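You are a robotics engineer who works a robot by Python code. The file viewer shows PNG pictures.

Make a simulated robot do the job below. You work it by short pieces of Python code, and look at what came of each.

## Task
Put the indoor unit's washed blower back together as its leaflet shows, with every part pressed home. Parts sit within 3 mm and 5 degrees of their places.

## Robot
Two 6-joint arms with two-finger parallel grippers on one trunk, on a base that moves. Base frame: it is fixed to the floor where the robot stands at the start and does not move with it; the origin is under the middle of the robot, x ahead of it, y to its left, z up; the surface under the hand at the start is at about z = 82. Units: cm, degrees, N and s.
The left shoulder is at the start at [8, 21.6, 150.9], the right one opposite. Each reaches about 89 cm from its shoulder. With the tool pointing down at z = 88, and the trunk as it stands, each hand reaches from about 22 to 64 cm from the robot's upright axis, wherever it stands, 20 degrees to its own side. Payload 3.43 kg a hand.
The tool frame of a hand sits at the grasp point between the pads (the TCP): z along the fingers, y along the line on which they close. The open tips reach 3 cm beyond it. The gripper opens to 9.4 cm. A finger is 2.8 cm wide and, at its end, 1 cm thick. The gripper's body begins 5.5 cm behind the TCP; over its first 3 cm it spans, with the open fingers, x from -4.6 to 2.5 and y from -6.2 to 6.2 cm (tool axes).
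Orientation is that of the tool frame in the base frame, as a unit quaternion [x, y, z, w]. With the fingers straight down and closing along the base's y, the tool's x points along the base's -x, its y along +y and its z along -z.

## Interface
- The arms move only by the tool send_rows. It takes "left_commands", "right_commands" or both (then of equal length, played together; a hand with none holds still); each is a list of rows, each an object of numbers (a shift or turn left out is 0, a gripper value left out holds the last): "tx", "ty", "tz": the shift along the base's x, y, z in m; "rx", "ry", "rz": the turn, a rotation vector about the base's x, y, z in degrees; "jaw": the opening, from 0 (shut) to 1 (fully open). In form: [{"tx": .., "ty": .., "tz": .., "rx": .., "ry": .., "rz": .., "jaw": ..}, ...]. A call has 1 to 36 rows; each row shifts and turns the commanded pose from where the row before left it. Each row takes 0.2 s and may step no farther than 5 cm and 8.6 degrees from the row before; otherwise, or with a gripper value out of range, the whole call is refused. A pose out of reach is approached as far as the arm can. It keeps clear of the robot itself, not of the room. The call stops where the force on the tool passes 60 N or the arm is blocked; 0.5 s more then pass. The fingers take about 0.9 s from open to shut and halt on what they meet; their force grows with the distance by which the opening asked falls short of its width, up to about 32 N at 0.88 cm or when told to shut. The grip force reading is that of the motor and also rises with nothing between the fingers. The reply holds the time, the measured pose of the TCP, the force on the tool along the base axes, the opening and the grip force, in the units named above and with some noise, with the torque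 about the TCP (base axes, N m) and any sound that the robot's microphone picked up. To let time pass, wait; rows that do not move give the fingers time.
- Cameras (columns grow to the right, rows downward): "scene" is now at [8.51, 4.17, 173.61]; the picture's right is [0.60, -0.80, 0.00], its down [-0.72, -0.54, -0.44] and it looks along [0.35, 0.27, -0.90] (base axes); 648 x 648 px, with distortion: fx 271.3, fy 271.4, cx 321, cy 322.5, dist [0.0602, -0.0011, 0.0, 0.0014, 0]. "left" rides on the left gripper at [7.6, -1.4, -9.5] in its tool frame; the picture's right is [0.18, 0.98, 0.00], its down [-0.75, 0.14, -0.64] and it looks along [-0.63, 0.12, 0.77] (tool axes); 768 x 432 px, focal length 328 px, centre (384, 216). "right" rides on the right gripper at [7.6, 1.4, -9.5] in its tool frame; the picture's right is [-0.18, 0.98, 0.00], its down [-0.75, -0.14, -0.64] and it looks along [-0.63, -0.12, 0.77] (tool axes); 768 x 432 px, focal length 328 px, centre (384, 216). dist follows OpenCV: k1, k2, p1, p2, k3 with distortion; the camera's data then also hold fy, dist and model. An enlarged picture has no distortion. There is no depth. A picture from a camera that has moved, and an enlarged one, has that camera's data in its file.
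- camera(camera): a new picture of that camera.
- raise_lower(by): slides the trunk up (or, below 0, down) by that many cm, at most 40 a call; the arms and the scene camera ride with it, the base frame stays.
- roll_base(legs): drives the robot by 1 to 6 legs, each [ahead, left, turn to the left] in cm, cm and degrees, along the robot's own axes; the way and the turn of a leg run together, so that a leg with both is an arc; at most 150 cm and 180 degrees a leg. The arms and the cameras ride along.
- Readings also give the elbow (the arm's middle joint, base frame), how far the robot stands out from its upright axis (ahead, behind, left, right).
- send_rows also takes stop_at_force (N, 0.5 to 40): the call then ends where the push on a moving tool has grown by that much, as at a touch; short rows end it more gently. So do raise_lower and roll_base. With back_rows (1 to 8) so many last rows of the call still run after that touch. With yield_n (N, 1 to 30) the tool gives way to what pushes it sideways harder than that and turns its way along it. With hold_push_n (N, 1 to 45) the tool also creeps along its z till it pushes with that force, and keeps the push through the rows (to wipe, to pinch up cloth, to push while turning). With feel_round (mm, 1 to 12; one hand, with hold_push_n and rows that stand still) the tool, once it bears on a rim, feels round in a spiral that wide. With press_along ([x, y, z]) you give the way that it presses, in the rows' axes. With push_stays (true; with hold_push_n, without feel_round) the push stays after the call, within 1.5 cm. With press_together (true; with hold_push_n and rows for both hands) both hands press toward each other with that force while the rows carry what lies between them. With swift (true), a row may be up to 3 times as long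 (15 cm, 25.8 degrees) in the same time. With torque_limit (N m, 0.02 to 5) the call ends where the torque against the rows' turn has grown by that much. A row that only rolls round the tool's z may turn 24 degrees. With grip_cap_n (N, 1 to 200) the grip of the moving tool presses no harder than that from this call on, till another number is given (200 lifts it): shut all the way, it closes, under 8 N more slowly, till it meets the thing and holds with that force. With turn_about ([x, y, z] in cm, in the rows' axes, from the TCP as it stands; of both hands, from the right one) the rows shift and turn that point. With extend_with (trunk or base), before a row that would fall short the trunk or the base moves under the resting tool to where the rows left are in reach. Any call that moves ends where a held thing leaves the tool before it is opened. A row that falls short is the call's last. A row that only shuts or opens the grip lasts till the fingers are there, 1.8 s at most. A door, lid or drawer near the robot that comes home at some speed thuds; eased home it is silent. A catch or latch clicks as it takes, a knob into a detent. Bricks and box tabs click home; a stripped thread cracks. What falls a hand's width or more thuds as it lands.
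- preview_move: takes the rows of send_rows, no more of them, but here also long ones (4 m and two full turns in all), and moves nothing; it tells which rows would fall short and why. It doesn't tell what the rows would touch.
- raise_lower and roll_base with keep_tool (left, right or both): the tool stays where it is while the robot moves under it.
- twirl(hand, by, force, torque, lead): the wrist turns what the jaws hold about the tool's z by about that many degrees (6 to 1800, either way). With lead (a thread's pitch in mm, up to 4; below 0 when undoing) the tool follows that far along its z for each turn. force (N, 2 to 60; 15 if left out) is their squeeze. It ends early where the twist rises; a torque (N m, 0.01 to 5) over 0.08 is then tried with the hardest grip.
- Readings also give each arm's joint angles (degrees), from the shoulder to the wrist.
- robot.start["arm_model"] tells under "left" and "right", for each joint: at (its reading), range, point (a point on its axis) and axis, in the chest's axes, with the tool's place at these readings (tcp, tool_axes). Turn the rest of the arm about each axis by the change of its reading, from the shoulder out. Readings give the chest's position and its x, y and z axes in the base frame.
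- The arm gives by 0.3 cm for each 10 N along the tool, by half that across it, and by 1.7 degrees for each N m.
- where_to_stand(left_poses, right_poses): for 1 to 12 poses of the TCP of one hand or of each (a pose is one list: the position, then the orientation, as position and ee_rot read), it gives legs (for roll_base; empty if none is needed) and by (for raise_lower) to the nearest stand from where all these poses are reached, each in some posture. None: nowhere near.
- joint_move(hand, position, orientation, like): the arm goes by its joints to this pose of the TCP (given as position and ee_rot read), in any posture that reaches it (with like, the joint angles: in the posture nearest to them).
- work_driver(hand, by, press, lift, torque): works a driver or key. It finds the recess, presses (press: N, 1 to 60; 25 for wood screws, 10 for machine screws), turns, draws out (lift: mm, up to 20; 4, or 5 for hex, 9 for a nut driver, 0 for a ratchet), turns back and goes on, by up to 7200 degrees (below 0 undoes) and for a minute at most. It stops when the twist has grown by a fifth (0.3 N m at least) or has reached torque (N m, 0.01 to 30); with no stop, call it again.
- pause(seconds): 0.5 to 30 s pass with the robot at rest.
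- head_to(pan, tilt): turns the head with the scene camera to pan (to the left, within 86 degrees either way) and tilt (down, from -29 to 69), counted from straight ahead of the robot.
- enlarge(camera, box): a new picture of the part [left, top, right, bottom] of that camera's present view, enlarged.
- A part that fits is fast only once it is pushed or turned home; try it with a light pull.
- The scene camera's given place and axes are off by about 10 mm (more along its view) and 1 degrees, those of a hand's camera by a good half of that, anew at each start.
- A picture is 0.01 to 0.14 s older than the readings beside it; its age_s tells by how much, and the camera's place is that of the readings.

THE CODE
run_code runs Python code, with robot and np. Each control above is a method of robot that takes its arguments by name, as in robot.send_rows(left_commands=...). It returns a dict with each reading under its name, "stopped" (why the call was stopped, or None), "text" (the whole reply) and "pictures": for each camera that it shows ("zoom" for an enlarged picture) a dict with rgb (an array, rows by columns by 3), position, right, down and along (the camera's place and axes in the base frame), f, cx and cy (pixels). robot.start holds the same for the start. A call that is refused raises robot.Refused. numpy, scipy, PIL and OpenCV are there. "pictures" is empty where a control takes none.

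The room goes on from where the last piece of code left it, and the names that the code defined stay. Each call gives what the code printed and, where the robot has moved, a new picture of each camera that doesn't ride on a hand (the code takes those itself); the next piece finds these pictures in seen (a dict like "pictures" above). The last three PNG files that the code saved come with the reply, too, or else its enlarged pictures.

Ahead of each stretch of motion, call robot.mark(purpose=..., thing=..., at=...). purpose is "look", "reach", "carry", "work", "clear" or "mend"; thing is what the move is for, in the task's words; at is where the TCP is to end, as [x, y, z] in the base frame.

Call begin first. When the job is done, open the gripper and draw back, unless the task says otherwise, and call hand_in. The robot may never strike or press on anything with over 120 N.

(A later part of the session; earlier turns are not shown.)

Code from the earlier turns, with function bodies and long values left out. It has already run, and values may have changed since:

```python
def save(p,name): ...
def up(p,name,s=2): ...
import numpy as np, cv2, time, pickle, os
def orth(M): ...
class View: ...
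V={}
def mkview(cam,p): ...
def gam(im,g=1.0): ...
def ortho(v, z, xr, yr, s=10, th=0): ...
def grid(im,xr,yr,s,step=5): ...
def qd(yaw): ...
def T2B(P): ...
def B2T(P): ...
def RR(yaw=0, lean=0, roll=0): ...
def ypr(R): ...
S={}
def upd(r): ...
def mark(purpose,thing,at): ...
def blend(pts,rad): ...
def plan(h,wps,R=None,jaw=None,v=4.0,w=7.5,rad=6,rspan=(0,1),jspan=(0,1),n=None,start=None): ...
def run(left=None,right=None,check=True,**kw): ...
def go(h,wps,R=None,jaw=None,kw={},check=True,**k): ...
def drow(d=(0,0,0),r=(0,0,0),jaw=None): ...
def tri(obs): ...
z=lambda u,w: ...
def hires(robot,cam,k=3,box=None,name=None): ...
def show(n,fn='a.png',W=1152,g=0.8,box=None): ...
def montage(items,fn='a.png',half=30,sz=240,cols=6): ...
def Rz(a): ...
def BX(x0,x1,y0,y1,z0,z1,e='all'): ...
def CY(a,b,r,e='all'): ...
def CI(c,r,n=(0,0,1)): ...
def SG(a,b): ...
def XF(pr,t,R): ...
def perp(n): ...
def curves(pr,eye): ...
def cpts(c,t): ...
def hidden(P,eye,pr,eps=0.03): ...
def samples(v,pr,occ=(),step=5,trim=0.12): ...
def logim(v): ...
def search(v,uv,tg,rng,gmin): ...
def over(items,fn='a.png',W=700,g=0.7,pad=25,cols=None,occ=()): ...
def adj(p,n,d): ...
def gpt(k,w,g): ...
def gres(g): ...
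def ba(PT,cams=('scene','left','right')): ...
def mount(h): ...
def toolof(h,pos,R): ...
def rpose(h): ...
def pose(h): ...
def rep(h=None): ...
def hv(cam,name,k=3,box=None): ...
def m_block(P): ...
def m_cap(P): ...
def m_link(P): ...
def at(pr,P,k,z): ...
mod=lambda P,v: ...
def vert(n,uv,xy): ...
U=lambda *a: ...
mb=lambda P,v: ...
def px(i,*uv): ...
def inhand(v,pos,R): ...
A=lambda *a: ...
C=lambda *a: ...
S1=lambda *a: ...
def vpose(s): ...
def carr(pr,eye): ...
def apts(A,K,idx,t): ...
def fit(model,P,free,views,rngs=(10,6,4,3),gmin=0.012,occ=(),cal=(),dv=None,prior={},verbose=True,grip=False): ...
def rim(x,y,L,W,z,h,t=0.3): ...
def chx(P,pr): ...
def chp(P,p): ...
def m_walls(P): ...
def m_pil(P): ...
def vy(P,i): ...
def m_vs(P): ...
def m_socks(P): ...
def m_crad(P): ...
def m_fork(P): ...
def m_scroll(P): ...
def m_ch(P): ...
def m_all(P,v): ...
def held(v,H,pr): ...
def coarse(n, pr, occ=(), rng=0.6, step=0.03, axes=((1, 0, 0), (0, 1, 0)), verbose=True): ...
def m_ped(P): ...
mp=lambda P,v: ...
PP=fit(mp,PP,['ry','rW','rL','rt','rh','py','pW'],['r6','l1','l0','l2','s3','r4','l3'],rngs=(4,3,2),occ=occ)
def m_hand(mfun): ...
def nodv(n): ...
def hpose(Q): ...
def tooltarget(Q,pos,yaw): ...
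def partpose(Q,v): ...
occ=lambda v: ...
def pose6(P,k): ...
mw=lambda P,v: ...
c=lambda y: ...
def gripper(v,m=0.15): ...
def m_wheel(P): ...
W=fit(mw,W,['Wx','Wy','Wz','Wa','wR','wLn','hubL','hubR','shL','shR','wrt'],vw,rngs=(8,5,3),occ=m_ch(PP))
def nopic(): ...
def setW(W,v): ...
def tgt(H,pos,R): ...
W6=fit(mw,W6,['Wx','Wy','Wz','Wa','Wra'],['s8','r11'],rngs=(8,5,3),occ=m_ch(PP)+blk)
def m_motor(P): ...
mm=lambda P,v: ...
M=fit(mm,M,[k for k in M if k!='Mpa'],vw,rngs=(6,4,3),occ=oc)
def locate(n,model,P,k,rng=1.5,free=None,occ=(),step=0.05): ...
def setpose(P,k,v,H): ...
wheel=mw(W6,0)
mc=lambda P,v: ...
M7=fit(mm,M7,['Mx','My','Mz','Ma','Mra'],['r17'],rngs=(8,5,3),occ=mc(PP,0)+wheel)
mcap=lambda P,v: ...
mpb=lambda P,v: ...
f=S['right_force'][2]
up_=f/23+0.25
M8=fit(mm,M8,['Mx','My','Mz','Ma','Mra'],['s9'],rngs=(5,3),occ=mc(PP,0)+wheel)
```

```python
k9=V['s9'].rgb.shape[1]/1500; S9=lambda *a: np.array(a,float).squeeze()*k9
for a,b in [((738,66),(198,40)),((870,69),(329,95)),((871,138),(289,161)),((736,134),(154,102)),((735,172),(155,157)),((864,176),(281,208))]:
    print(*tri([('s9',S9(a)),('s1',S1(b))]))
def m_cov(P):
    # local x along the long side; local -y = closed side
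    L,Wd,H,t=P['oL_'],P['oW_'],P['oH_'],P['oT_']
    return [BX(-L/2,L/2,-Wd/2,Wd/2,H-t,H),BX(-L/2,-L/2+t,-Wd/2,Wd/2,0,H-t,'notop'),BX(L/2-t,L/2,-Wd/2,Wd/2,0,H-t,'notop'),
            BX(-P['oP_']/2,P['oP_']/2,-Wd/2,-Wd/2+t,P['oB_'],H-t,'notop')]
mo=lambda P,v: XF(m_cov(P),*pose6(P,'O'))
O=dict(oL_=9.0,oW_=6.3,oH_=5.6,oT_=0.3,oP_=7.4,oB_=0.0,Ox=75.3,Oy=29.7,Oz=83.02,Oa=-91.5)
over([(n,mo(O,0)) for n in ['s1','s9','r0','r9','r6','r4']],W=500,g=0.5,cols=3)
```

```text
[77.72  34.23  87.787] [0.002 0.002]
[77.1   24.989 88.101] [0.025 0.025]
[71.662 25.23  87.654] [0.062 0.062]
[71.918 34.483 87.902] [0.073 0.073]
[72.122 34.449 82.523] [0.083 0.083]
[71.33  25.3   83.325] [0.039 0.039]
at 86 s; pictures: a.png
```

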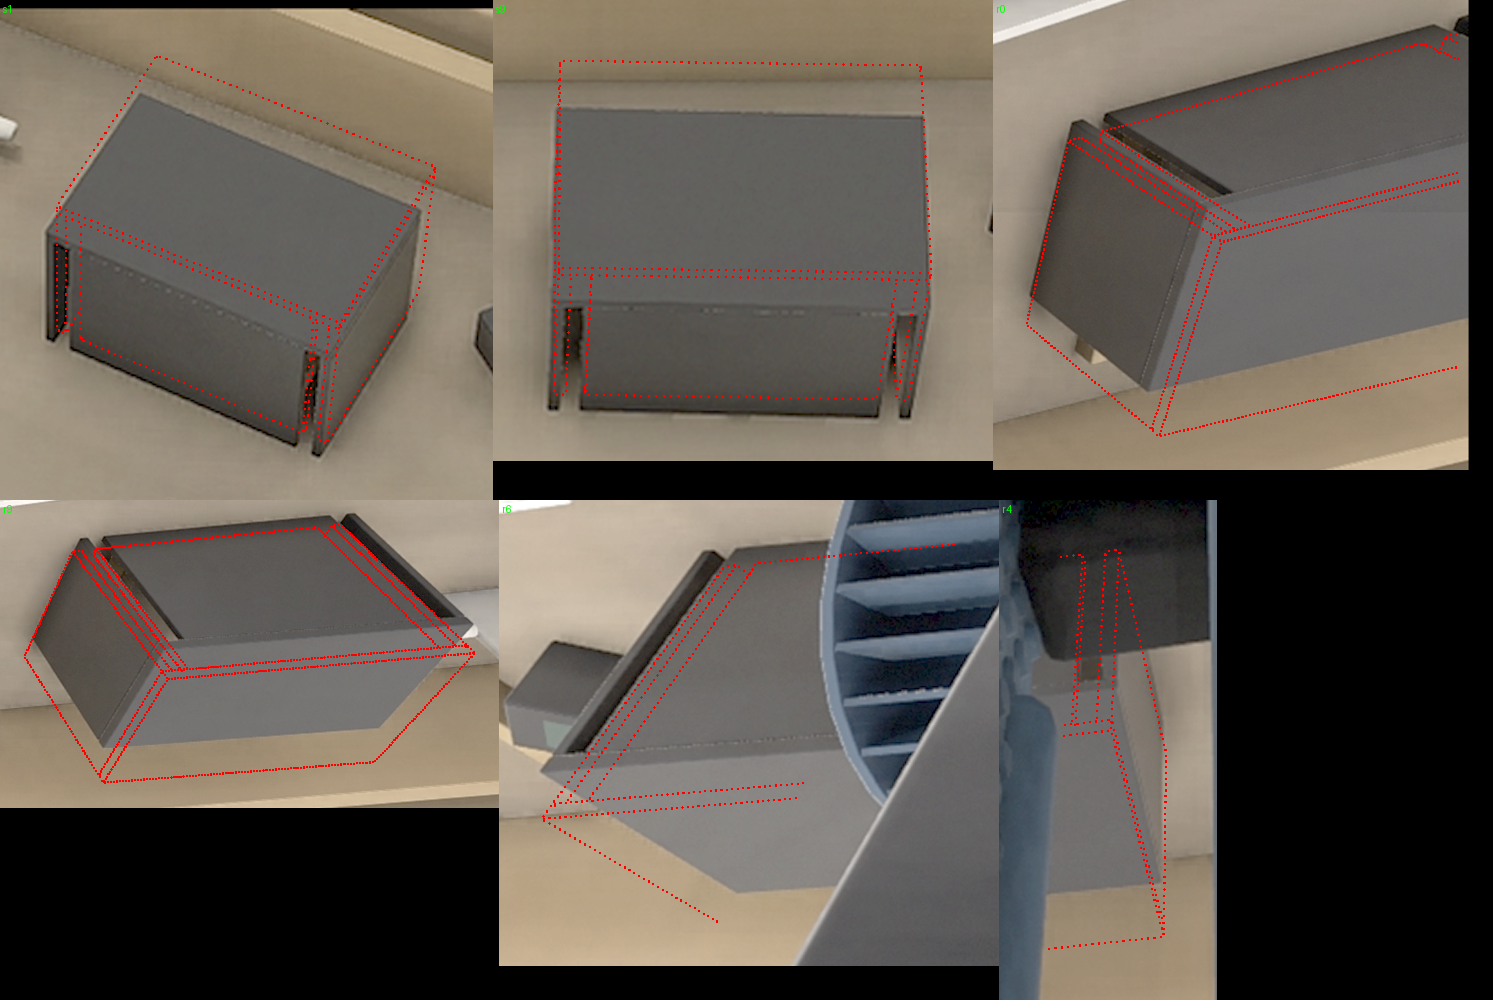

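```python
O.update(oL_=9.25,oW_=5.7,oH_=4.85,oP_=7.4,Ox=74.6,Oy=29.72,Oa=-91.8)
vw=['s1','s9','r0','r9','r6','r4','s4']
oc=lambda v: mw(W,0) if v.name in('r6',) else []
O=fit(mo,O,['Ox','Oy','Oa','oL_','oW_','oH_'],vw,rngs=(10,6),occ=oc)
O=fit(mo,O,[k for k in O if k!='Oz'],vw,rngs=(5,3,3),occ=oc)
def m_crad(P):
    ax=P['ax'];zf=P['zf']
    o=[BX(ax-P['uL']/2,ax+P['uL']/2,P['uy']-P['uW']/2,P['uy']+P['uW']/2,zf,P['uz'])]
    for s in (-1,1):
        o.append(BX(ax+s*P['uG']/2,ax+s*P['uL']/2,P['uy']-P['uW']/2,P['uy']+P['uW']/2,P['uz'],P['uz2']))
        o.append(BX(ax+s*P['mG']/2,ax+s*(P['mG']/2+P['mt']),P['my0'],P['my1'],zf,P['mz']))
        o.append(BX(ax+s*(P['mG']/2+P['mt']),ax+s*P['oL']/2,P['oy0'],P['oy1'],zf,P['oz']))
    o.append(BX(ax-P['mG']/2,ax+P['mG']/2,P['sy0'],P['sy1'],zf,P['sz']))
    o.append(BX(ax-P['aW']/2,ax+P['aW']/2,P['my0'],P['sy0'],zf,P['az']))
    return o
PP.update(oL=9.9,oy0=4.1,oy1=11.1,oz=88.0)
mcr=lambda P,v: chx(P,m_crad(P))
PP=fit(mcr,PP,['oL','oy0','oy1','oz'],['r9','r14','s1','s3','r15'],rngs=(12,8,5,3))
over([(n,mo(O,0)) for n in ['s9','r9']]+[('r14',mcr(PP,0),(46.5,7.5,86),5)],W=500,g=0.6,cols=3)
```

```text
Ox=74.49 Oy=29.75 Oa=-92.09(0.12) oL_=9.17 oW_=5.80 oH_=4.94
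  s1:n236 med0.41 s9:n263 med0.39 r0:n372 med0.32 r9:n512 med1.85 r6:n188 med1.20 r4:n119 med0.49 s4:n263 med0.38
oL_=9.19 oW_=5.86 oH_=4.94 oT_=0.28 oP_=7.66(0.03) oB_=0.03(0.03) Ox=74.46 Oy=29.75 Oa=-92.01(0.13)
  s1:n236 med0.48 s9:n266 med0.39 r0:n376 med0.47 r9:n494 med1.12 r6:n191 med0.51 r4:n108 med0.46 s4:n266 med0.38
oL=9.93 oy0=4.30 oy1=11.28 oz=87.93
  r9:n1076 med1.89 r14:n1120 med1.14 s1:n602 med0.15 s3:n621 med0.18 r15:n1045 med1.06
at 86 s; pictures: a.png
```

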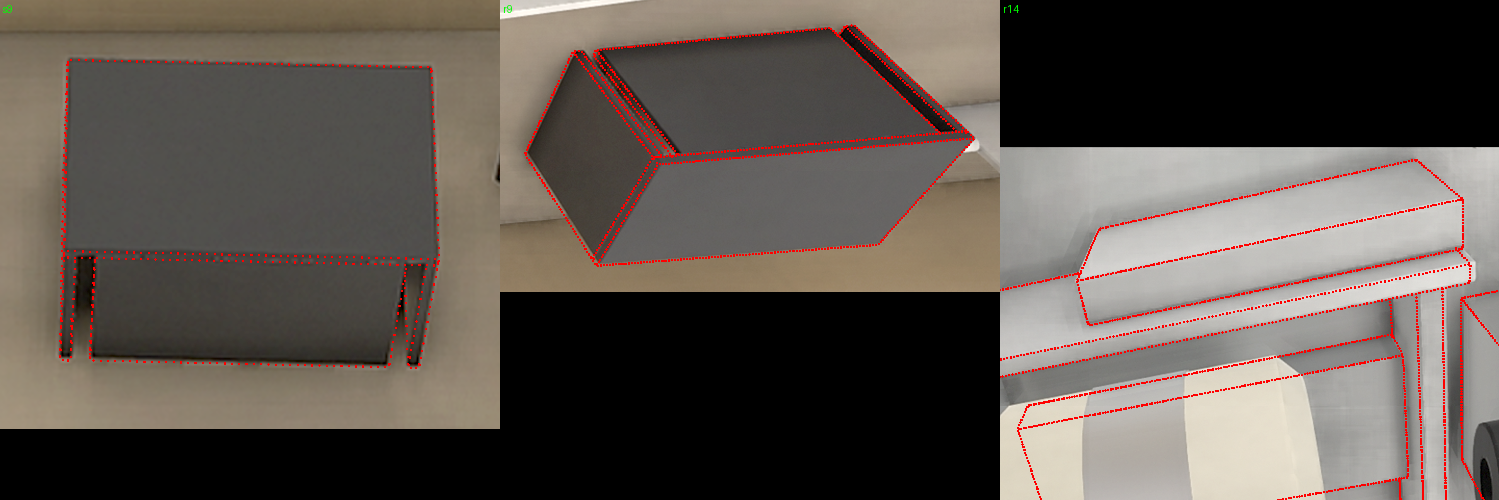

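```python
O.update(oW_=5.88,oH_=4.96,oB_=0.0,oP_=7.62,oT_=0.29)
mark('reach','motor cover',(74.46,29.75,89.3))
p=pose('right')[0]
r=go('right',[(p[0],p[1]-1.9,p[2]+0.1),(p[0],p[1]-2.2,98.3),(74.46,29.75,104.5)],RR(-92),7.6,v=4.0,rad=[0.9,5],rspan=(0.1,0.8),jspan=(0.3,1))
r=upd(robot.raise_lower(by=-12)); rep()
hv('right','r24',3); O2=locate('r24',mo,O,'O')
over([('r24',mo(O2,0))],W=700,g=0.6,pad=100)
```

```text
right p [ 74.32  30.82 104.48] ypr [-92.    -1.16  -0.24] F [-0.4 -0.6  0.4] M [ 0.    0.   -0.01] w 7.61 gf 0.1
t 89.6 stopped None []
left p [55.08 90.06 91.34] ypr [-0.16  0.13  0.22] F [-0.2 -0.1  0. ] M [ 0.   -0.03  0.01] w 9.37 gf 0.2
right p [74.27 30.83 92.63] ypr [-92.    -1.23  -0.15] F [-0.4 -0.6  0.4] M [-0.   -0.02  0.01] w 7.61 gf 0.0
t 91.6 stopped None []
r24 tool [74.41 30.89 92.55] [-91.99  -1.22  -0.1 ] tries 1
coarse r24 [0.15 0.   0.  ] peak/median 4.76
Ox=74.59 Oy=29.75 Oa=-92.11(0.12)
  r24:n593 med0.55
at 92 s; pictures: scene, a.png
```

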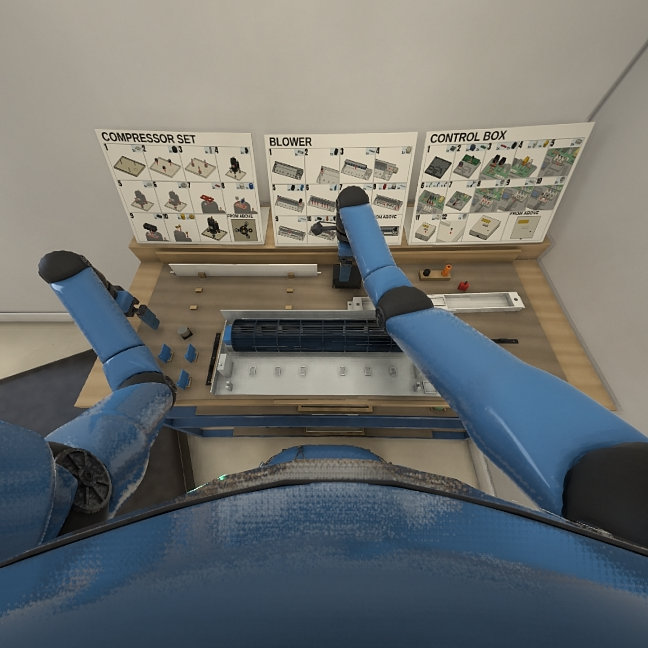

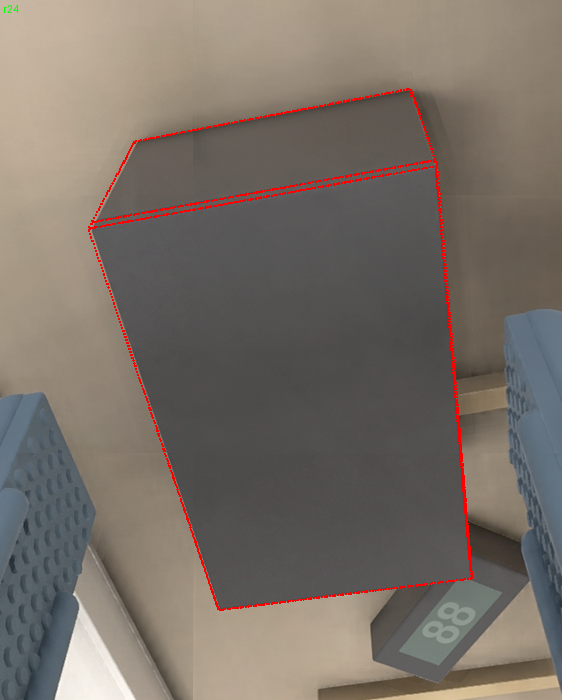

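```python
r=go('right',[(74.59,29.75,91.2),(74.59,29.75,89.25)],RR(-92.1),6.9,v=1.5,rad=0.8,rspan=(0,0.6))
hv('right','r25',3,[200,0,600,330]); O3=locate('r25',mo,O2,'O'); off=V['r25'].tool[1].T@(np.array([O3['Ox'],O3['Oy'],83])-V['r25'].tool[0]); print(off)
if abs(off[1])<0.25 and abs(off[0])<0.4:
    r=run(right=[drow(jaw=0),drow()],check=False)
    hv('right','r26',3,[200,0,600,330]); O4=fit(mo,O3,['Ox','Oy','Oa','Ora','Opa'] if O3.update(Ora=0,Opa=0) is None else 0,['r26'],rngs=(10,6,3))
    HO=inhand(V['r26'],*pose6(O4,'O')); print(HO[0])
    over([('r26',mo(O4,0))],W=500,g=0.6,pad=60)
```

```text
right p [74.53 29.74 89.35] ypr [-91.84  -0.26  -0.22] F [ 0.  -0.8  0.2] M [ 0.01  0.01 -0.02] w 7.33 gf 0.1
t 93.3 stopped None []
r25 tool [74.53 29.78 89.07] [-91.91  -0.17  -0.23] tries 1
coarse r25 [-0.05  0.1   0.  ] peak/median 3.66
Ox=74.50 Oy=29.86 Oa=-92.08(0.11)
  r25:n639 med0.65
[ 0.058 -0.003  6.074]
right p [74.52 29.59 89.26] ypr [-91.84  -0.26  -0.22] F [-0.8 -0.8  0.4] M [0.   0.   0.01] w 5.75 gf 31.9
t 94.2 stopped None []
r26 tool [74.54 29.74 89.09] [-91.94  -0.19  -0.29] tries 1
Ox=74.60 Oy=29.79 Oa=-91.56(0.10) Ora=0.54(0.23) Opa=-0.15(0.13)
  r26:n499 med0.76
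[0.031 0.086 6.072]
at 94 s; pictures: scene, a.png
```

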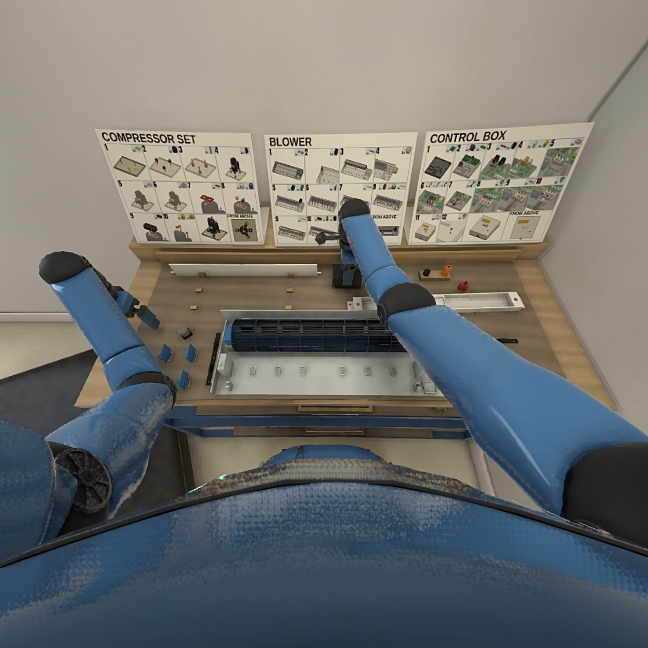

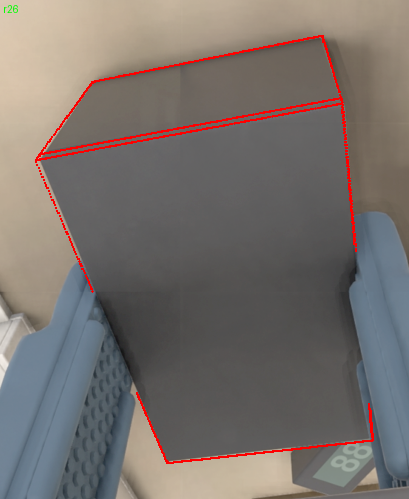

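```python
po=chp(PP,(PP['ax'],7.62,PP['oz'])); pt,Rt=tgt(HO,po,Rz(PP['Ca'])); print(po,pt,ypr(Rt))
mark('carry','motor cover',pt)
r=upd(robot.raise_lower(by=14)); rep('right')
r=go('right',[pt+[0,0,6.9],pt+[0,0,5.2]],Rt,v=3.5,rad=1.5,rspan=(0,0.9))
hv('right','r27',3); v=V['r27']
O5=setpose(O4,'O',v,HO); O5=fit(mo,O5,['Ox','Oy','Oz','Oa','Ora','Opa'],['r27'],rngs=(6,4,3))
mcm=lambda P,v: chx(P,m_crad(P)+m_walls(P)+m_pil(P)+XF(m_motor(M),(P['ax'],P['sy0']-M['mL']/2,88.8),np.eye(3)))
Q2=locate('r27',mcm,PP,'C',rng=0.5,free=['Cx','Cy'],occ=mo(O5,0)+wheel,step=0.03); print('home',chp(Q2,(PP['ax'],7.62,PP['oz'])))
over([('r27',mo(O5,0)+mcm(Q2,0),(50,7.5,92),8)],W=800,g=0.7)
```

```text
[50.972  7.577 87.931] [51.039  7.578 94.004] [-0.817 -0.333 -0.836]
right p [ 74.68  29.73 103.22] ypr [-91.84  -0.26  -0.22] F [-0.4  0.2  0.2] M [-0.01 -0.03  0.  ] w 5.75 gf 32.5
t 96.5 stopped None []
right p [51.01  7.5  99.32] ypr [-0.85 -0.29 -0.67] F [0.2 0.2 0.5] M [-0.01 -0.01  0.02] w 5.75 gf 31.8
t 100.1 stopped None []
r27 tool [51.06  7.41 99.15] [-0.79 -0.29 -0.53] tries 1
pred [51.    7.44 93.07] [-0.41 -0.05  0.3 ]
Ox=51.07 Oy=7.37 Oz=92.92 Oa=-0.85(0.11) Ora=-0.34(0.22) Opa=-0.20(0.12)
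  r27:n565 med0.48
coarse r27 [0.1  0.16 0.  ] peak/median 2.01
Cx=-0.01 Cy=0.16
  r27:n939 med0.74
home [51.04   7.745 87.931]
at 100 s; pictures: scene, a.png
```

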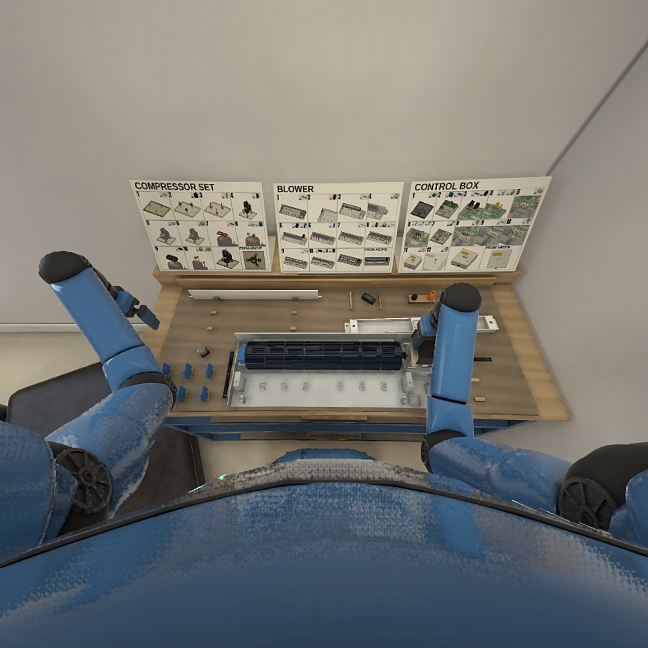

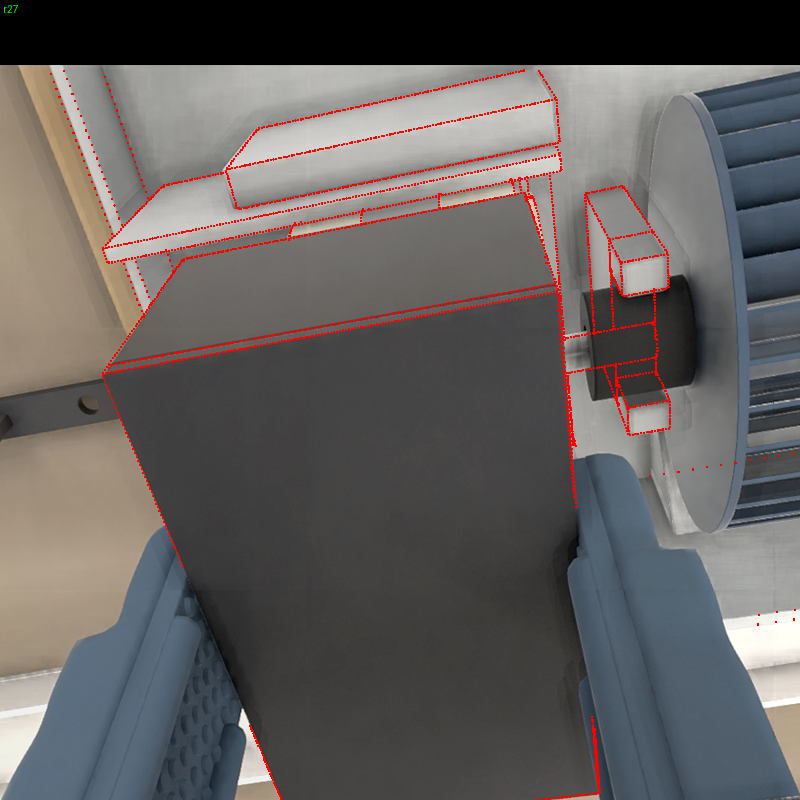

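```python
r=run(right=[drow((0.0,0.33,-0.2),(0.3,0.15,0.4))]+[drow((0,0,-0.49))]*7,stop_at_force=5)
HO=inhand(V['r27'],*pose6(O5,'O'))
hv('right','r28',3,[150,0,662,300]); v=V['r28']
O6=setpose(O5,'O',v,HO); O6=fit(mo,O6,['Ox','Oy','Oz','Oa','Ora','Opa'],['r28'],rngs=(6,4,3))
Q2=locate('r28',mcm,PP,'C',rng=0.5,free=['Cx','Cy','Cz'],occ=mo(O6,0)+wheel,step=0.03); print('home',chp(Q2,(PP['ax'],7.62,PP['oz'])))
over([('r28',mo(O6,0)+mcm(Q2,0),(47,7.5,90),5.5)],W=700,g=0.7)
```

```text
right p [51.03  7.81 95.81] ypr [-0.85 -0.28 -0.55] F [-0.   0.8 -0.9] M [-0.02 -0.03  0.  ] w 5.75 gf 31.9
t 102.1 stopped None []
r28 tool [50.99  7.87 95.55] [-0.85 -0.32 -0.59] tries 1
pred [50.99  7.83 89.33] [-0.91 -0.17 -0.39]
Ox=51.00 Oy=7.82 Oz=89.32 Oa=-0.98(0.11) Ora=-0.41(0.23) Opa=-0.17(0.13)
  r28:n546 med0.50
coarse r28 [-0.02  0.19  0.  ] peak/median 2.02
Cx=-0.08 Cy=0.18 Cz=-0.16
  r28:n704 med0.72
home [50.974  7.766 87.773]
at 102 s; pictures: scene, a.png
```

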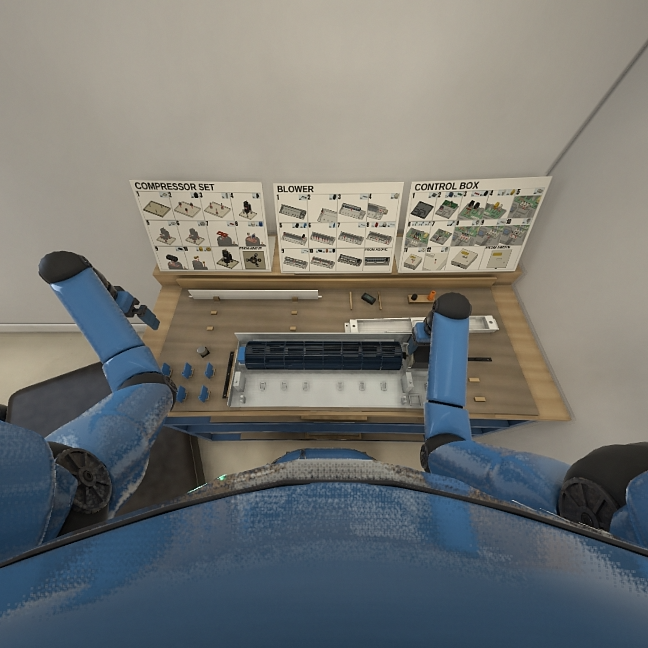

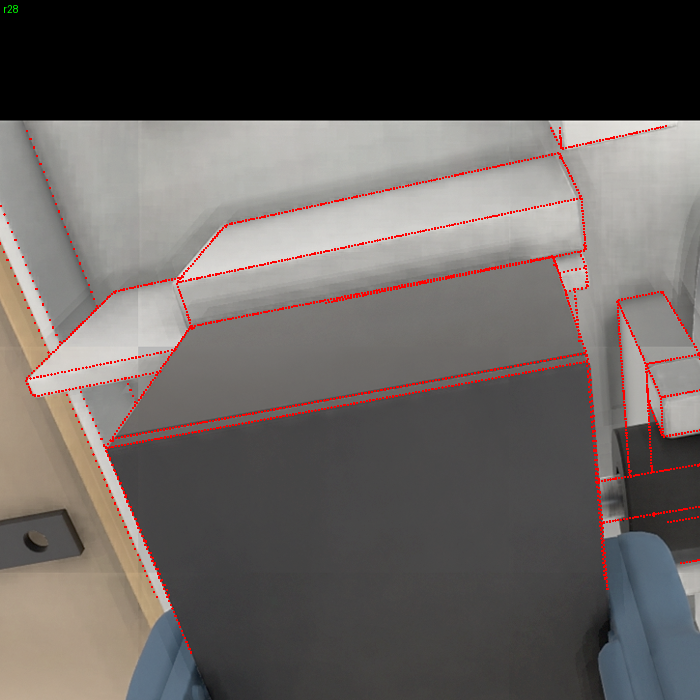

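```python
z0=rpose('right')[0][2]
r=run(right=[drow((0,0,-0.33))]*6,stop_at_force=6); dz=z0-rpose('right')[0][2]; print('sank',dz)
if dz>1.25:
    mark('work','motor cover',(51.0,7.7,94.1))
    r=run(right=[drow()]*6,hold_push_n=22,check=False)
```

```text
right p [51.09  7.73 95.49] ypr [-0.85 -0.28 -0.55] F [-0.1  0.  -0.5] M [-0.02 -0.04 -0.02] w 5.75 gf 31.9
t 103.2 stopped stopped in row 3 (right hand): the force on the tool changed by as much as was asked; the commanded pose now lies on the row's line, as far along as the tool got ["stopped in row 3 (right hand): the force on the tool changed by as much as was asked; the commanded pose now lies on the row's line, as far along as the tool got"]
sank 0.3200000000000074
at 103 s; pictures: scene
```

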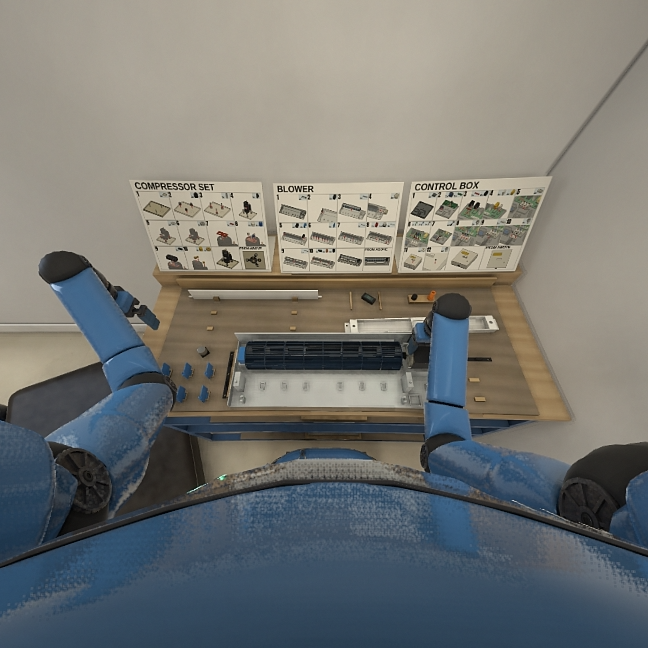

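```python
hv('right','r29',3,[150,0,662,300]); v=V['r29']; hv('scene','s10',6,[380,300,470,400])
O7=setpose(O6,'O',v,HO); O7=fit(mo,O7,['Ox','Oy','Oz','Oa','Ora','Opa'],['r29'],rngs=(6,4,3))
Q2=locate('r29',mcm,PP,'C',rng=0.5,free=['Cx','Cy','Cz'],occ=mo(O7,0)+wheel,step=0.03); print('home',chp(Q2,(PP['ax'],7.62,PP['oz'])))
over([('r29',[],(47,10.3,89),1.6),('r29',[],(47,4.8,89),1.6),('s10',[],(50,9,90),7)],W=500,g=0.6)
```

```text
r29 tool [51.13  7.66 95.37] [-0.88 -0.3  -0.54] tries 1
pred [51.13  7.62 89.15] [-0.94 -0.19 -0.34]
Ox=51.13 Oy=7.61 Oz=89.15 Oa=-0.95(0.11) Ora=-0.38(0.23) Opa=-0.19(0.13)
  r29:n547 med0.50
coarse r29 [0.07 0.04 0.  ] peak/median 2.21
Cx=0.01 Cy=0.04 Cz=0.02
  r29:n746 med0.75
home [51.057  7.631 87.951]
at 103 s; pictures: a.png
```

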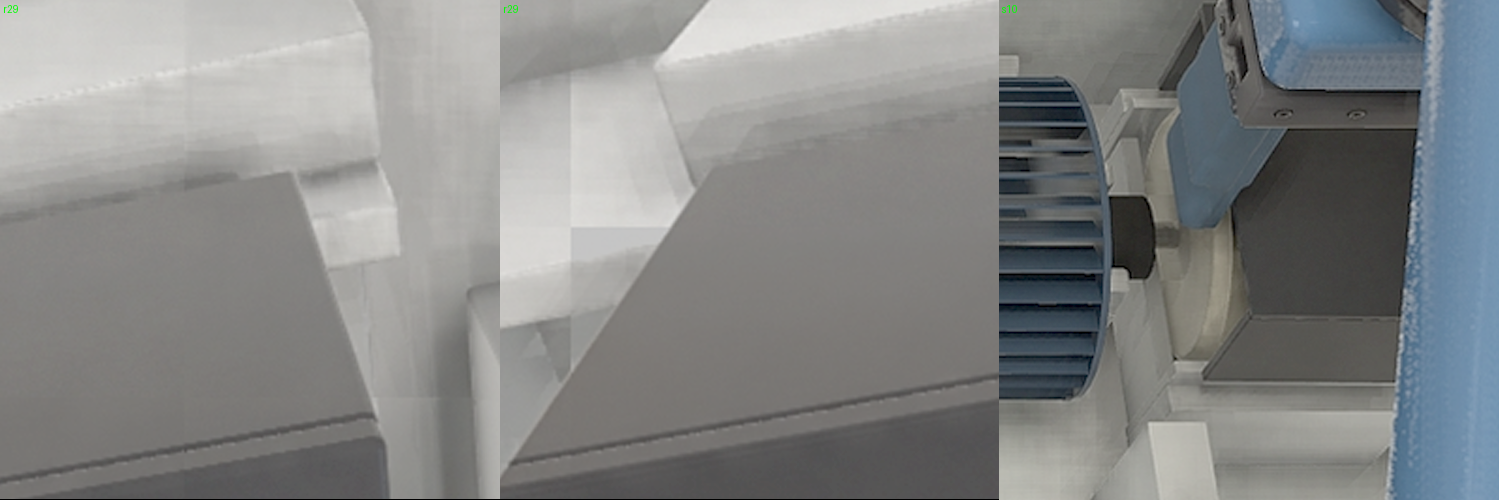

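```python
z0=rpose('right')[0][2]
r=run(right=[drow((-0.1,0,0),(0,0,0.5)),drow()]+[drow((0,0,-0.3))]*6,stop_at_force=6); dz=z0-rpose('right')[0][2]; print('sank',dz)
if dz>0.9:
    mark('work','motor cover',(51.0,7.7,94.1))
    r=run(right=[drow()]*6,hold_push_n=22,check=False)
```

```text
right p [50.95  7.76 95.45] ypr [-0.39 -0.39 -0.54] F [ 0.2 -0.1  0.1] M [-0.06  0.    0.  ] w 5.75 gf 31.7
t 104.6 stopped stopped in row 4 (right hand): the force on the tool changed by as much as was asked; the commanded pose now lies on the row's line, as far along as the tool got ["stopped in row 4 (right hand): the force on the tool changed by as much as was asked; the commanded pose now lies on the row's line, as far along as the tool got"]
sank 0.03999999999999204
at 105 s; pictures: scene
```

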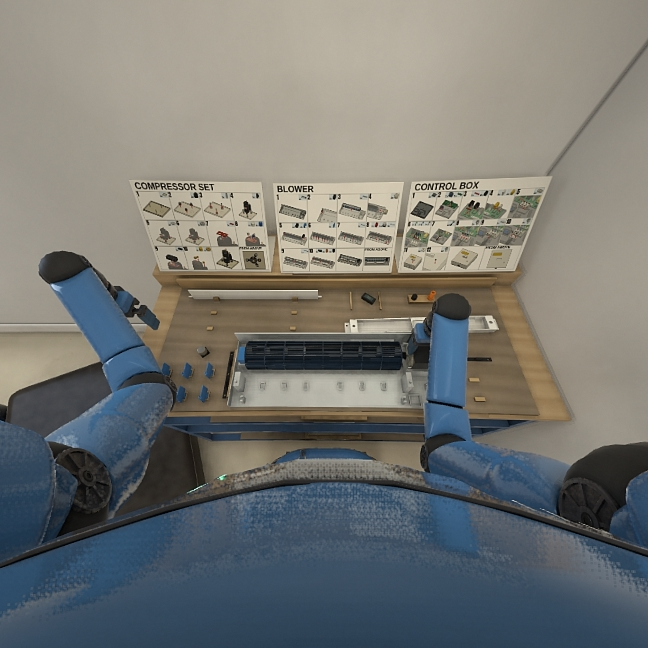

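```python
hv('right','r30',3,[150,0,662,300]); v=V['r30']
O7=setpose(O7,'O',v,HO); O7=fit(mo,O7,['Ox','Oy','Oz','Oa','Ora','Opa'],['r30'],rngs=(6,4,3))
Q2=locate('r30',mcm,PP,'C',rng=0.5,free=['Cx','Cy','Cz'],occ=mo(O7,0)+wheel,step=0.03); print('home',chp(Q2,(PP['ax'],7.62,PP['oz'])))
hv('scene','s11',6,[380,300,470,400])
Q3=fit(mcm,PP,['Cx','Cy'],['s11'],occ=mo(O7,0)+wheel,rngs=(5,3)); print('home scene',chp(Q3,(PP['ax'],7.62,PP['oz'])))
O8=fit(mo,O7,['Ox','Oy'],['s11'],rngs=(5,3),occ=XF([BX(-4.6,2.5,-6.2,6.2,-25,-5.5,'none'),BX(-1.5,1.5,2.8,4.5,-6,3,'none')],*v.tool))
over([('r30',mo(O7,0)+mcm(Q2,0),(47,10.3,89),1.6),('r30',mo(O7,0)+mcm(Q2,0),(47,4.8,89),1.6),('s11',[],(48,9,89),3)],W=500,g=0.6)
```

```text
r30 tool [50.98  7.79 95.29] [-0.36 -0.32 -0.52] tries 1
pred [50.98  7.75 89.07] [-0.42 -0.17 -0.32]
Ox=50.98 Oy=7.74 Oz=89.06 Oa=-0.44(0.11) Ora=-0.37(0.22) Opa=-0.18(0.13)
  r30:n529 med0.48
coarse r30 [-0.02  0.19  0.  ] peak/median 2.32
Cx=-0.08 Cy=0.17 Cz=-0.01
  r30:n726 med0.71
home [50.973  7.755 87.918]
Cx=-0.06 Cy=0.08
  s11:n531 med0.36
home scene [50.989  7.664 87.931]
Ox=51.00(0.04) Oy=7.69(0.04)
  s11:n130 med0.82
at 105 s; pictures: a.png
```

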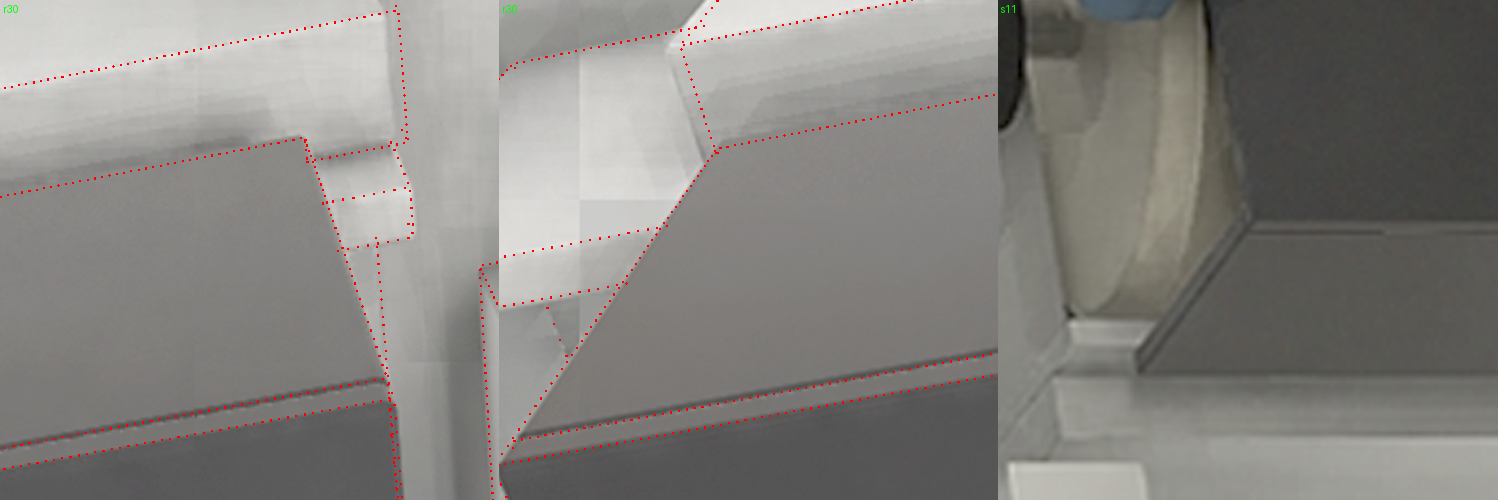

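```python
mark('work','motor cover',(51.0,7.7,94.1))
r=run(right=[drow()]*3,hold_push_n=20,feel_round=2,check=False); print(pose('right')[0])
```

```text
right p [51.03  7.73 94.28] ypr [-0.16 -0.15 -0.33] F [-1.6 -0.1  0.2] M [0.   0.01 0.03] w 5.75 gf 32.1
t 106.9 stopped stopped in row 3 (right hand): it sank and bears again, or is held from two sides; the commanded pose is now the measured one ['the right tool went since the first touch: [0.08, -0.07, 0.0]', 'heard: snap', 'stopped in row 3 (right hand): it sank and bears again, or is held from two sides; the commanded pose is now the measured one']
[51.043  7.669 94.144]
at 107 s; pictures: scene
```

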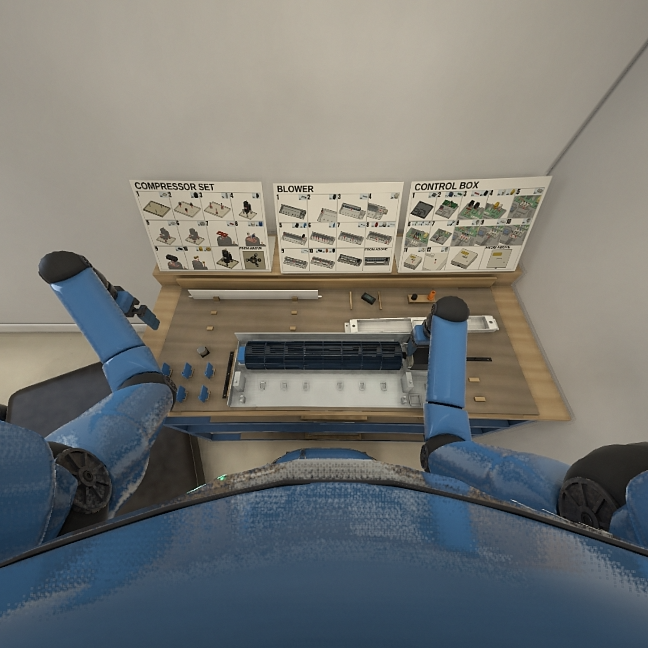

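```python
r=robot.enlarge(camera='scene',box=[304,200,376,252]); up(r['pictures']['zoom']['rgb'][100:560],'a.png',2.2)
print(show('l3','b.png',1000,0.9,(400,0,1600,500)))
hv('left','l10',3)
show('l10','c.png',900)
```

```text
1.2
l10 tool [ 54.99  89.82 105.1 ] [-0.19  0.03  0.13] tries 1
at 107 s; pictures: a.png, b.png, c.png
```

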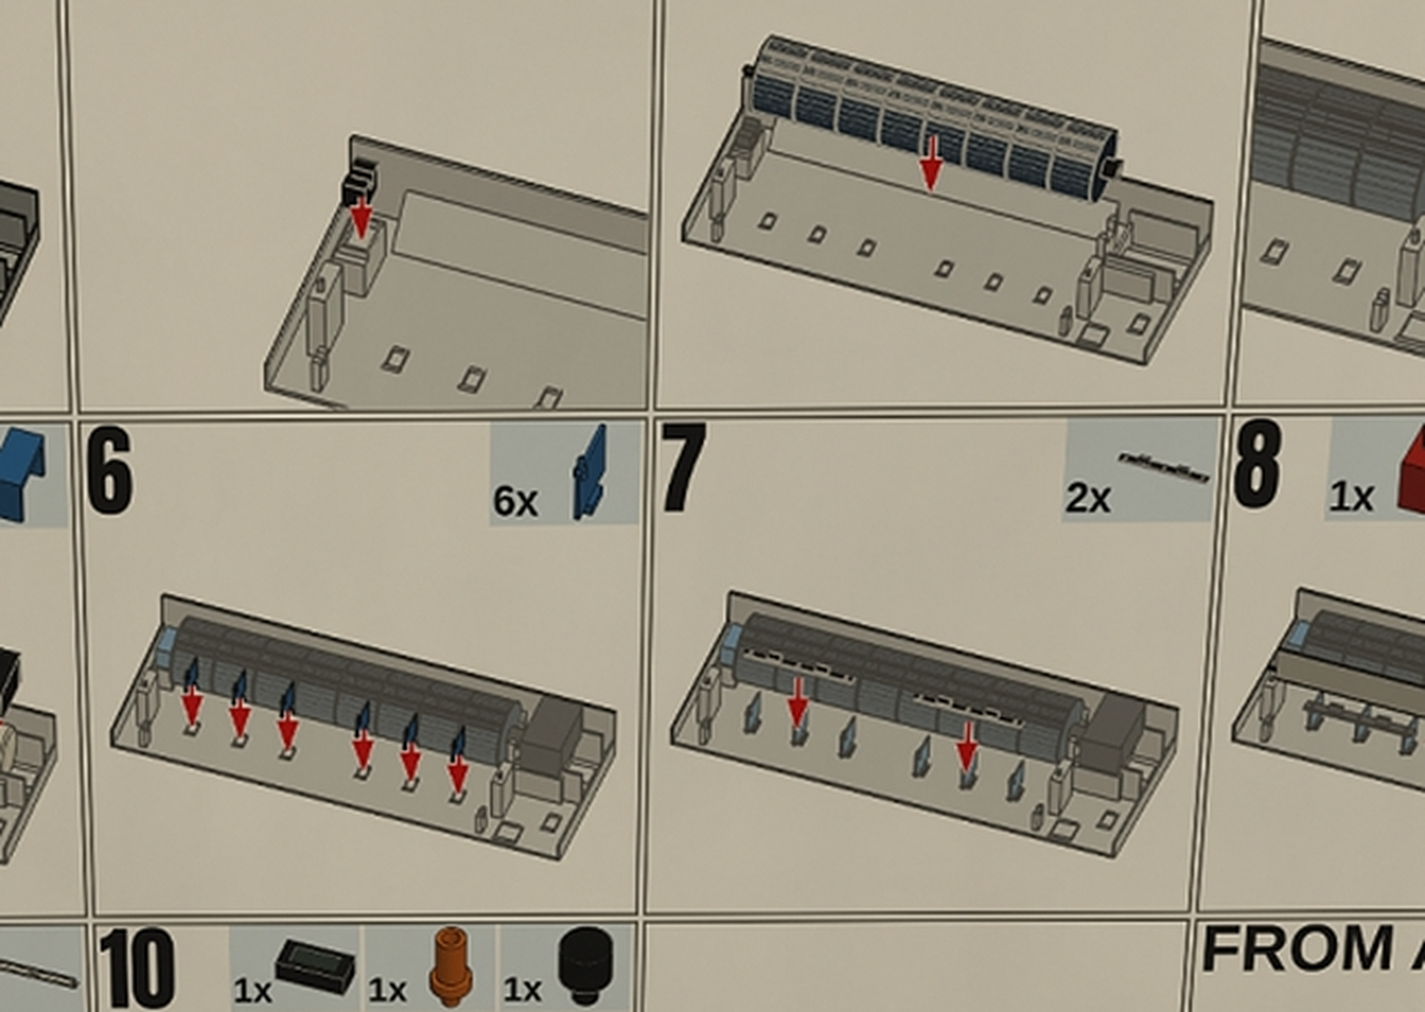

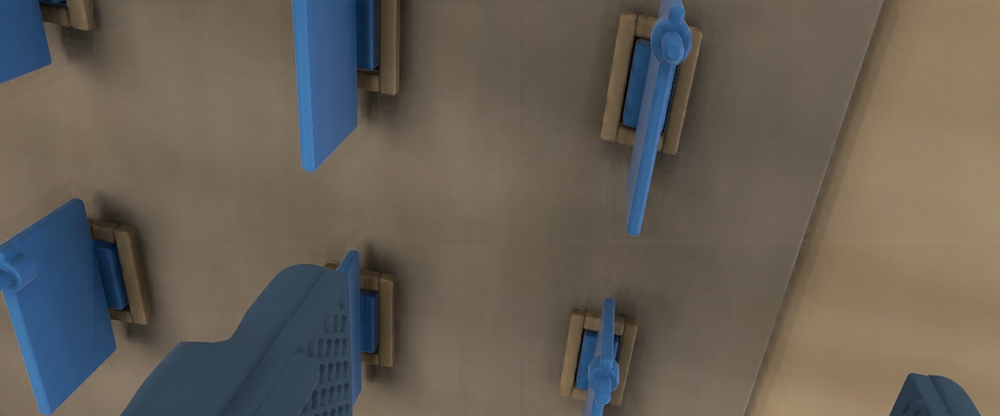

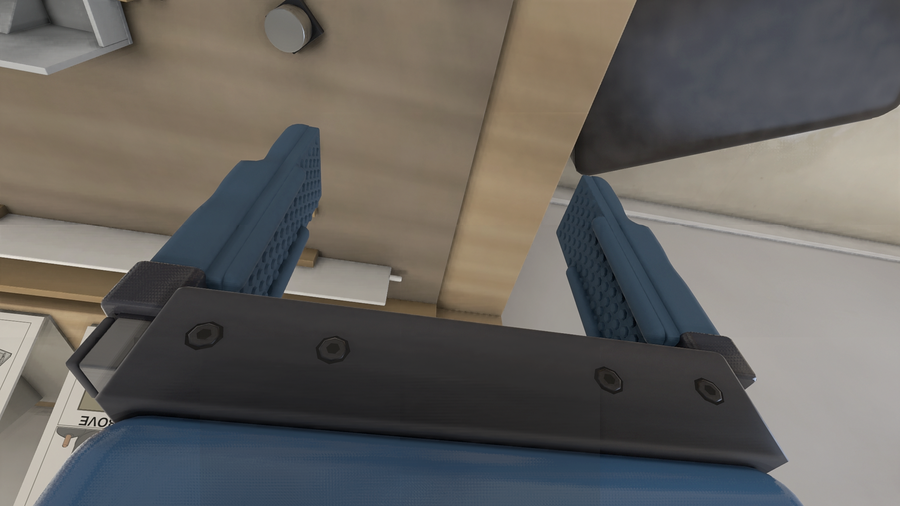

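```python
L1=lambda *a: np.array(a,float).squeeze()*1.24+[V['l1'].cx*0,0]
print(tri([('s3',A(440,687)),('l2',(640,316)),('l1',L1(1038,504))]), tri([('s3',A(418,760)),('l2',(607,190))]), tri([('s3',A(447,800)),('l1',L1(1036,193)),('l2',(672,128))]),tri([('s3',A(470,718)),('l1',L1(886,436))]))
print(V['s3'].hit(A((487,732),(480,787)),83.6))
def m_vane(P):
    return [BX(-P['fl']/2,P['fl']/2,-P['fw']/2,P['fw']/2,0,P['fh']),BX(P['bx0'],P['bx1'],-P['bt']/2,P['bt']/2,P['bz0'],P['bz1']),
            CY((P['px'],0,P['oz0']),(P['px'],0,P['oz1']),P['orr']),CY((P['px'],0,P['oz1']),(P['px'],0,P['pz1']),P['pr'],'nobot')]
VN=dict(fl=1.8,fw=1.0,fh=0.8,bx0=-2.2,bx1=2.2,bt=0.25,bz0=0.8,bz1=4.0,px=-1.2,oz0=3.4,oz1=4.0,orr=0.42,pz1=4.8,pr=0.23,hL=2.6,hW=1.8,hh=0.6,ht=0.35,Nx=47.15,Ny=74.85,Nz=83.02,Na=-0.4,Ndx=7.4,Ndy=7.0)
def m_rack(P,v,which=None):
    o=[]
    for i in range(2):
        for j in range(3):
            if which is None or (i,j) in which: o+=XF(m_vane(P)+rim(0,0,P['hL'],P['hW'],0,P['hh'],P['ht']),(-i*P['Ndx'],j*P['Ndy'],0),np.eye(3))
    return XF(o,*pose6(P,'N'))
over([('s3',m_rack(VN,0)),('l2',m_rack(VN,0))],W=700,g=0.8)
```

```text
(array([49.577, 74.699, 87.381]), array([0.026, 0.027, 0.001])) (array([45.811, 74.682, 88.138]), array([0.004, 0.004])) (array([45.337, 74.797, 83.655]), array([0.068, 0.046, 0.034])) (array([49.452, 74.444, 83.957]), array([0.113, 0.113]))
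[[48.751 73.613 83.6  ]
 [46.02  73.436 83.6  ]]
at 107 s; pictures: a.png
```

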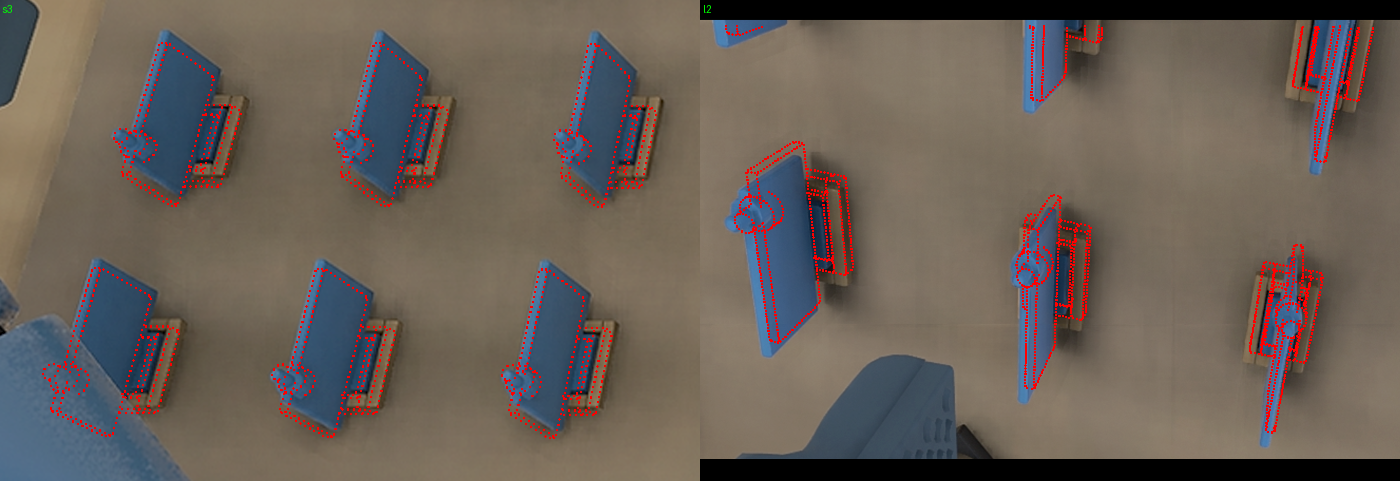

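```python
VN.update(Nx=47.42,Ny=74.67,bx0=-2.1,bx1=2.1,bz1=4.35,oz1=4.35,oz0=3.7,pz1=5.1,px=-1.55,bz0=0.85,fh=0.85)
vw=['s3','l1','l2','l3','r6','s4']
oc=lambda v: m_ch(PP) if v.name in('l1','r6') else []
VN=fit(m_rack,VN,['Nx','Ny','Ndx','Ndy','Na'],vw,rngs=(8,6),occ=oc)
VN=fit(m_rack,VN,[k for k in VN if k!='Nz'],vw,rngs=(6,4,3),occ=oc)
over([('l1',m_rack(VN,0),(47.4,74.7,86),3.3),('l3',m_rack(VN,0),(47.4,74.7,86),3.5),('l3',m_rack(VN,0),(40.5,88.7,86),2.5)],W=500,g=0.8)
```

```text
Nx=47.42 Ny=74.73 Ndx=7.40 Ndy=6.99 Na=-0.42
  s3:n916 med0.70 l1:n647 med2.07 l2:n1255 med0.89 l3:n1837 med1.25 r6:n354 med2.23 s4:n678 med1.27
fl=1.80 fw=1.02 fh=0.66 bx0=-2.19 bx1=2.16 bt=0.28 bz0=0.73 bz1=4.33 px=-1.60 oz0=3.75 oz1=4.34 orr=0.39 pz1=5.16(0.03) pr=0.20 hL=2.74 hW=1.95 hh=0.43 ht=0.39 Nx=47.49 Ny=74.71 Na=-0.48 Ndx=7.50 Ndy=7.00
  s3:n949 med0.24 l1:n659 med0.48 l2:n1326 med0.41 l3:n1937 med0.44 r6:n407 med1.30 s4:n575 med0.61
at 107 s; pictures: a.png
```

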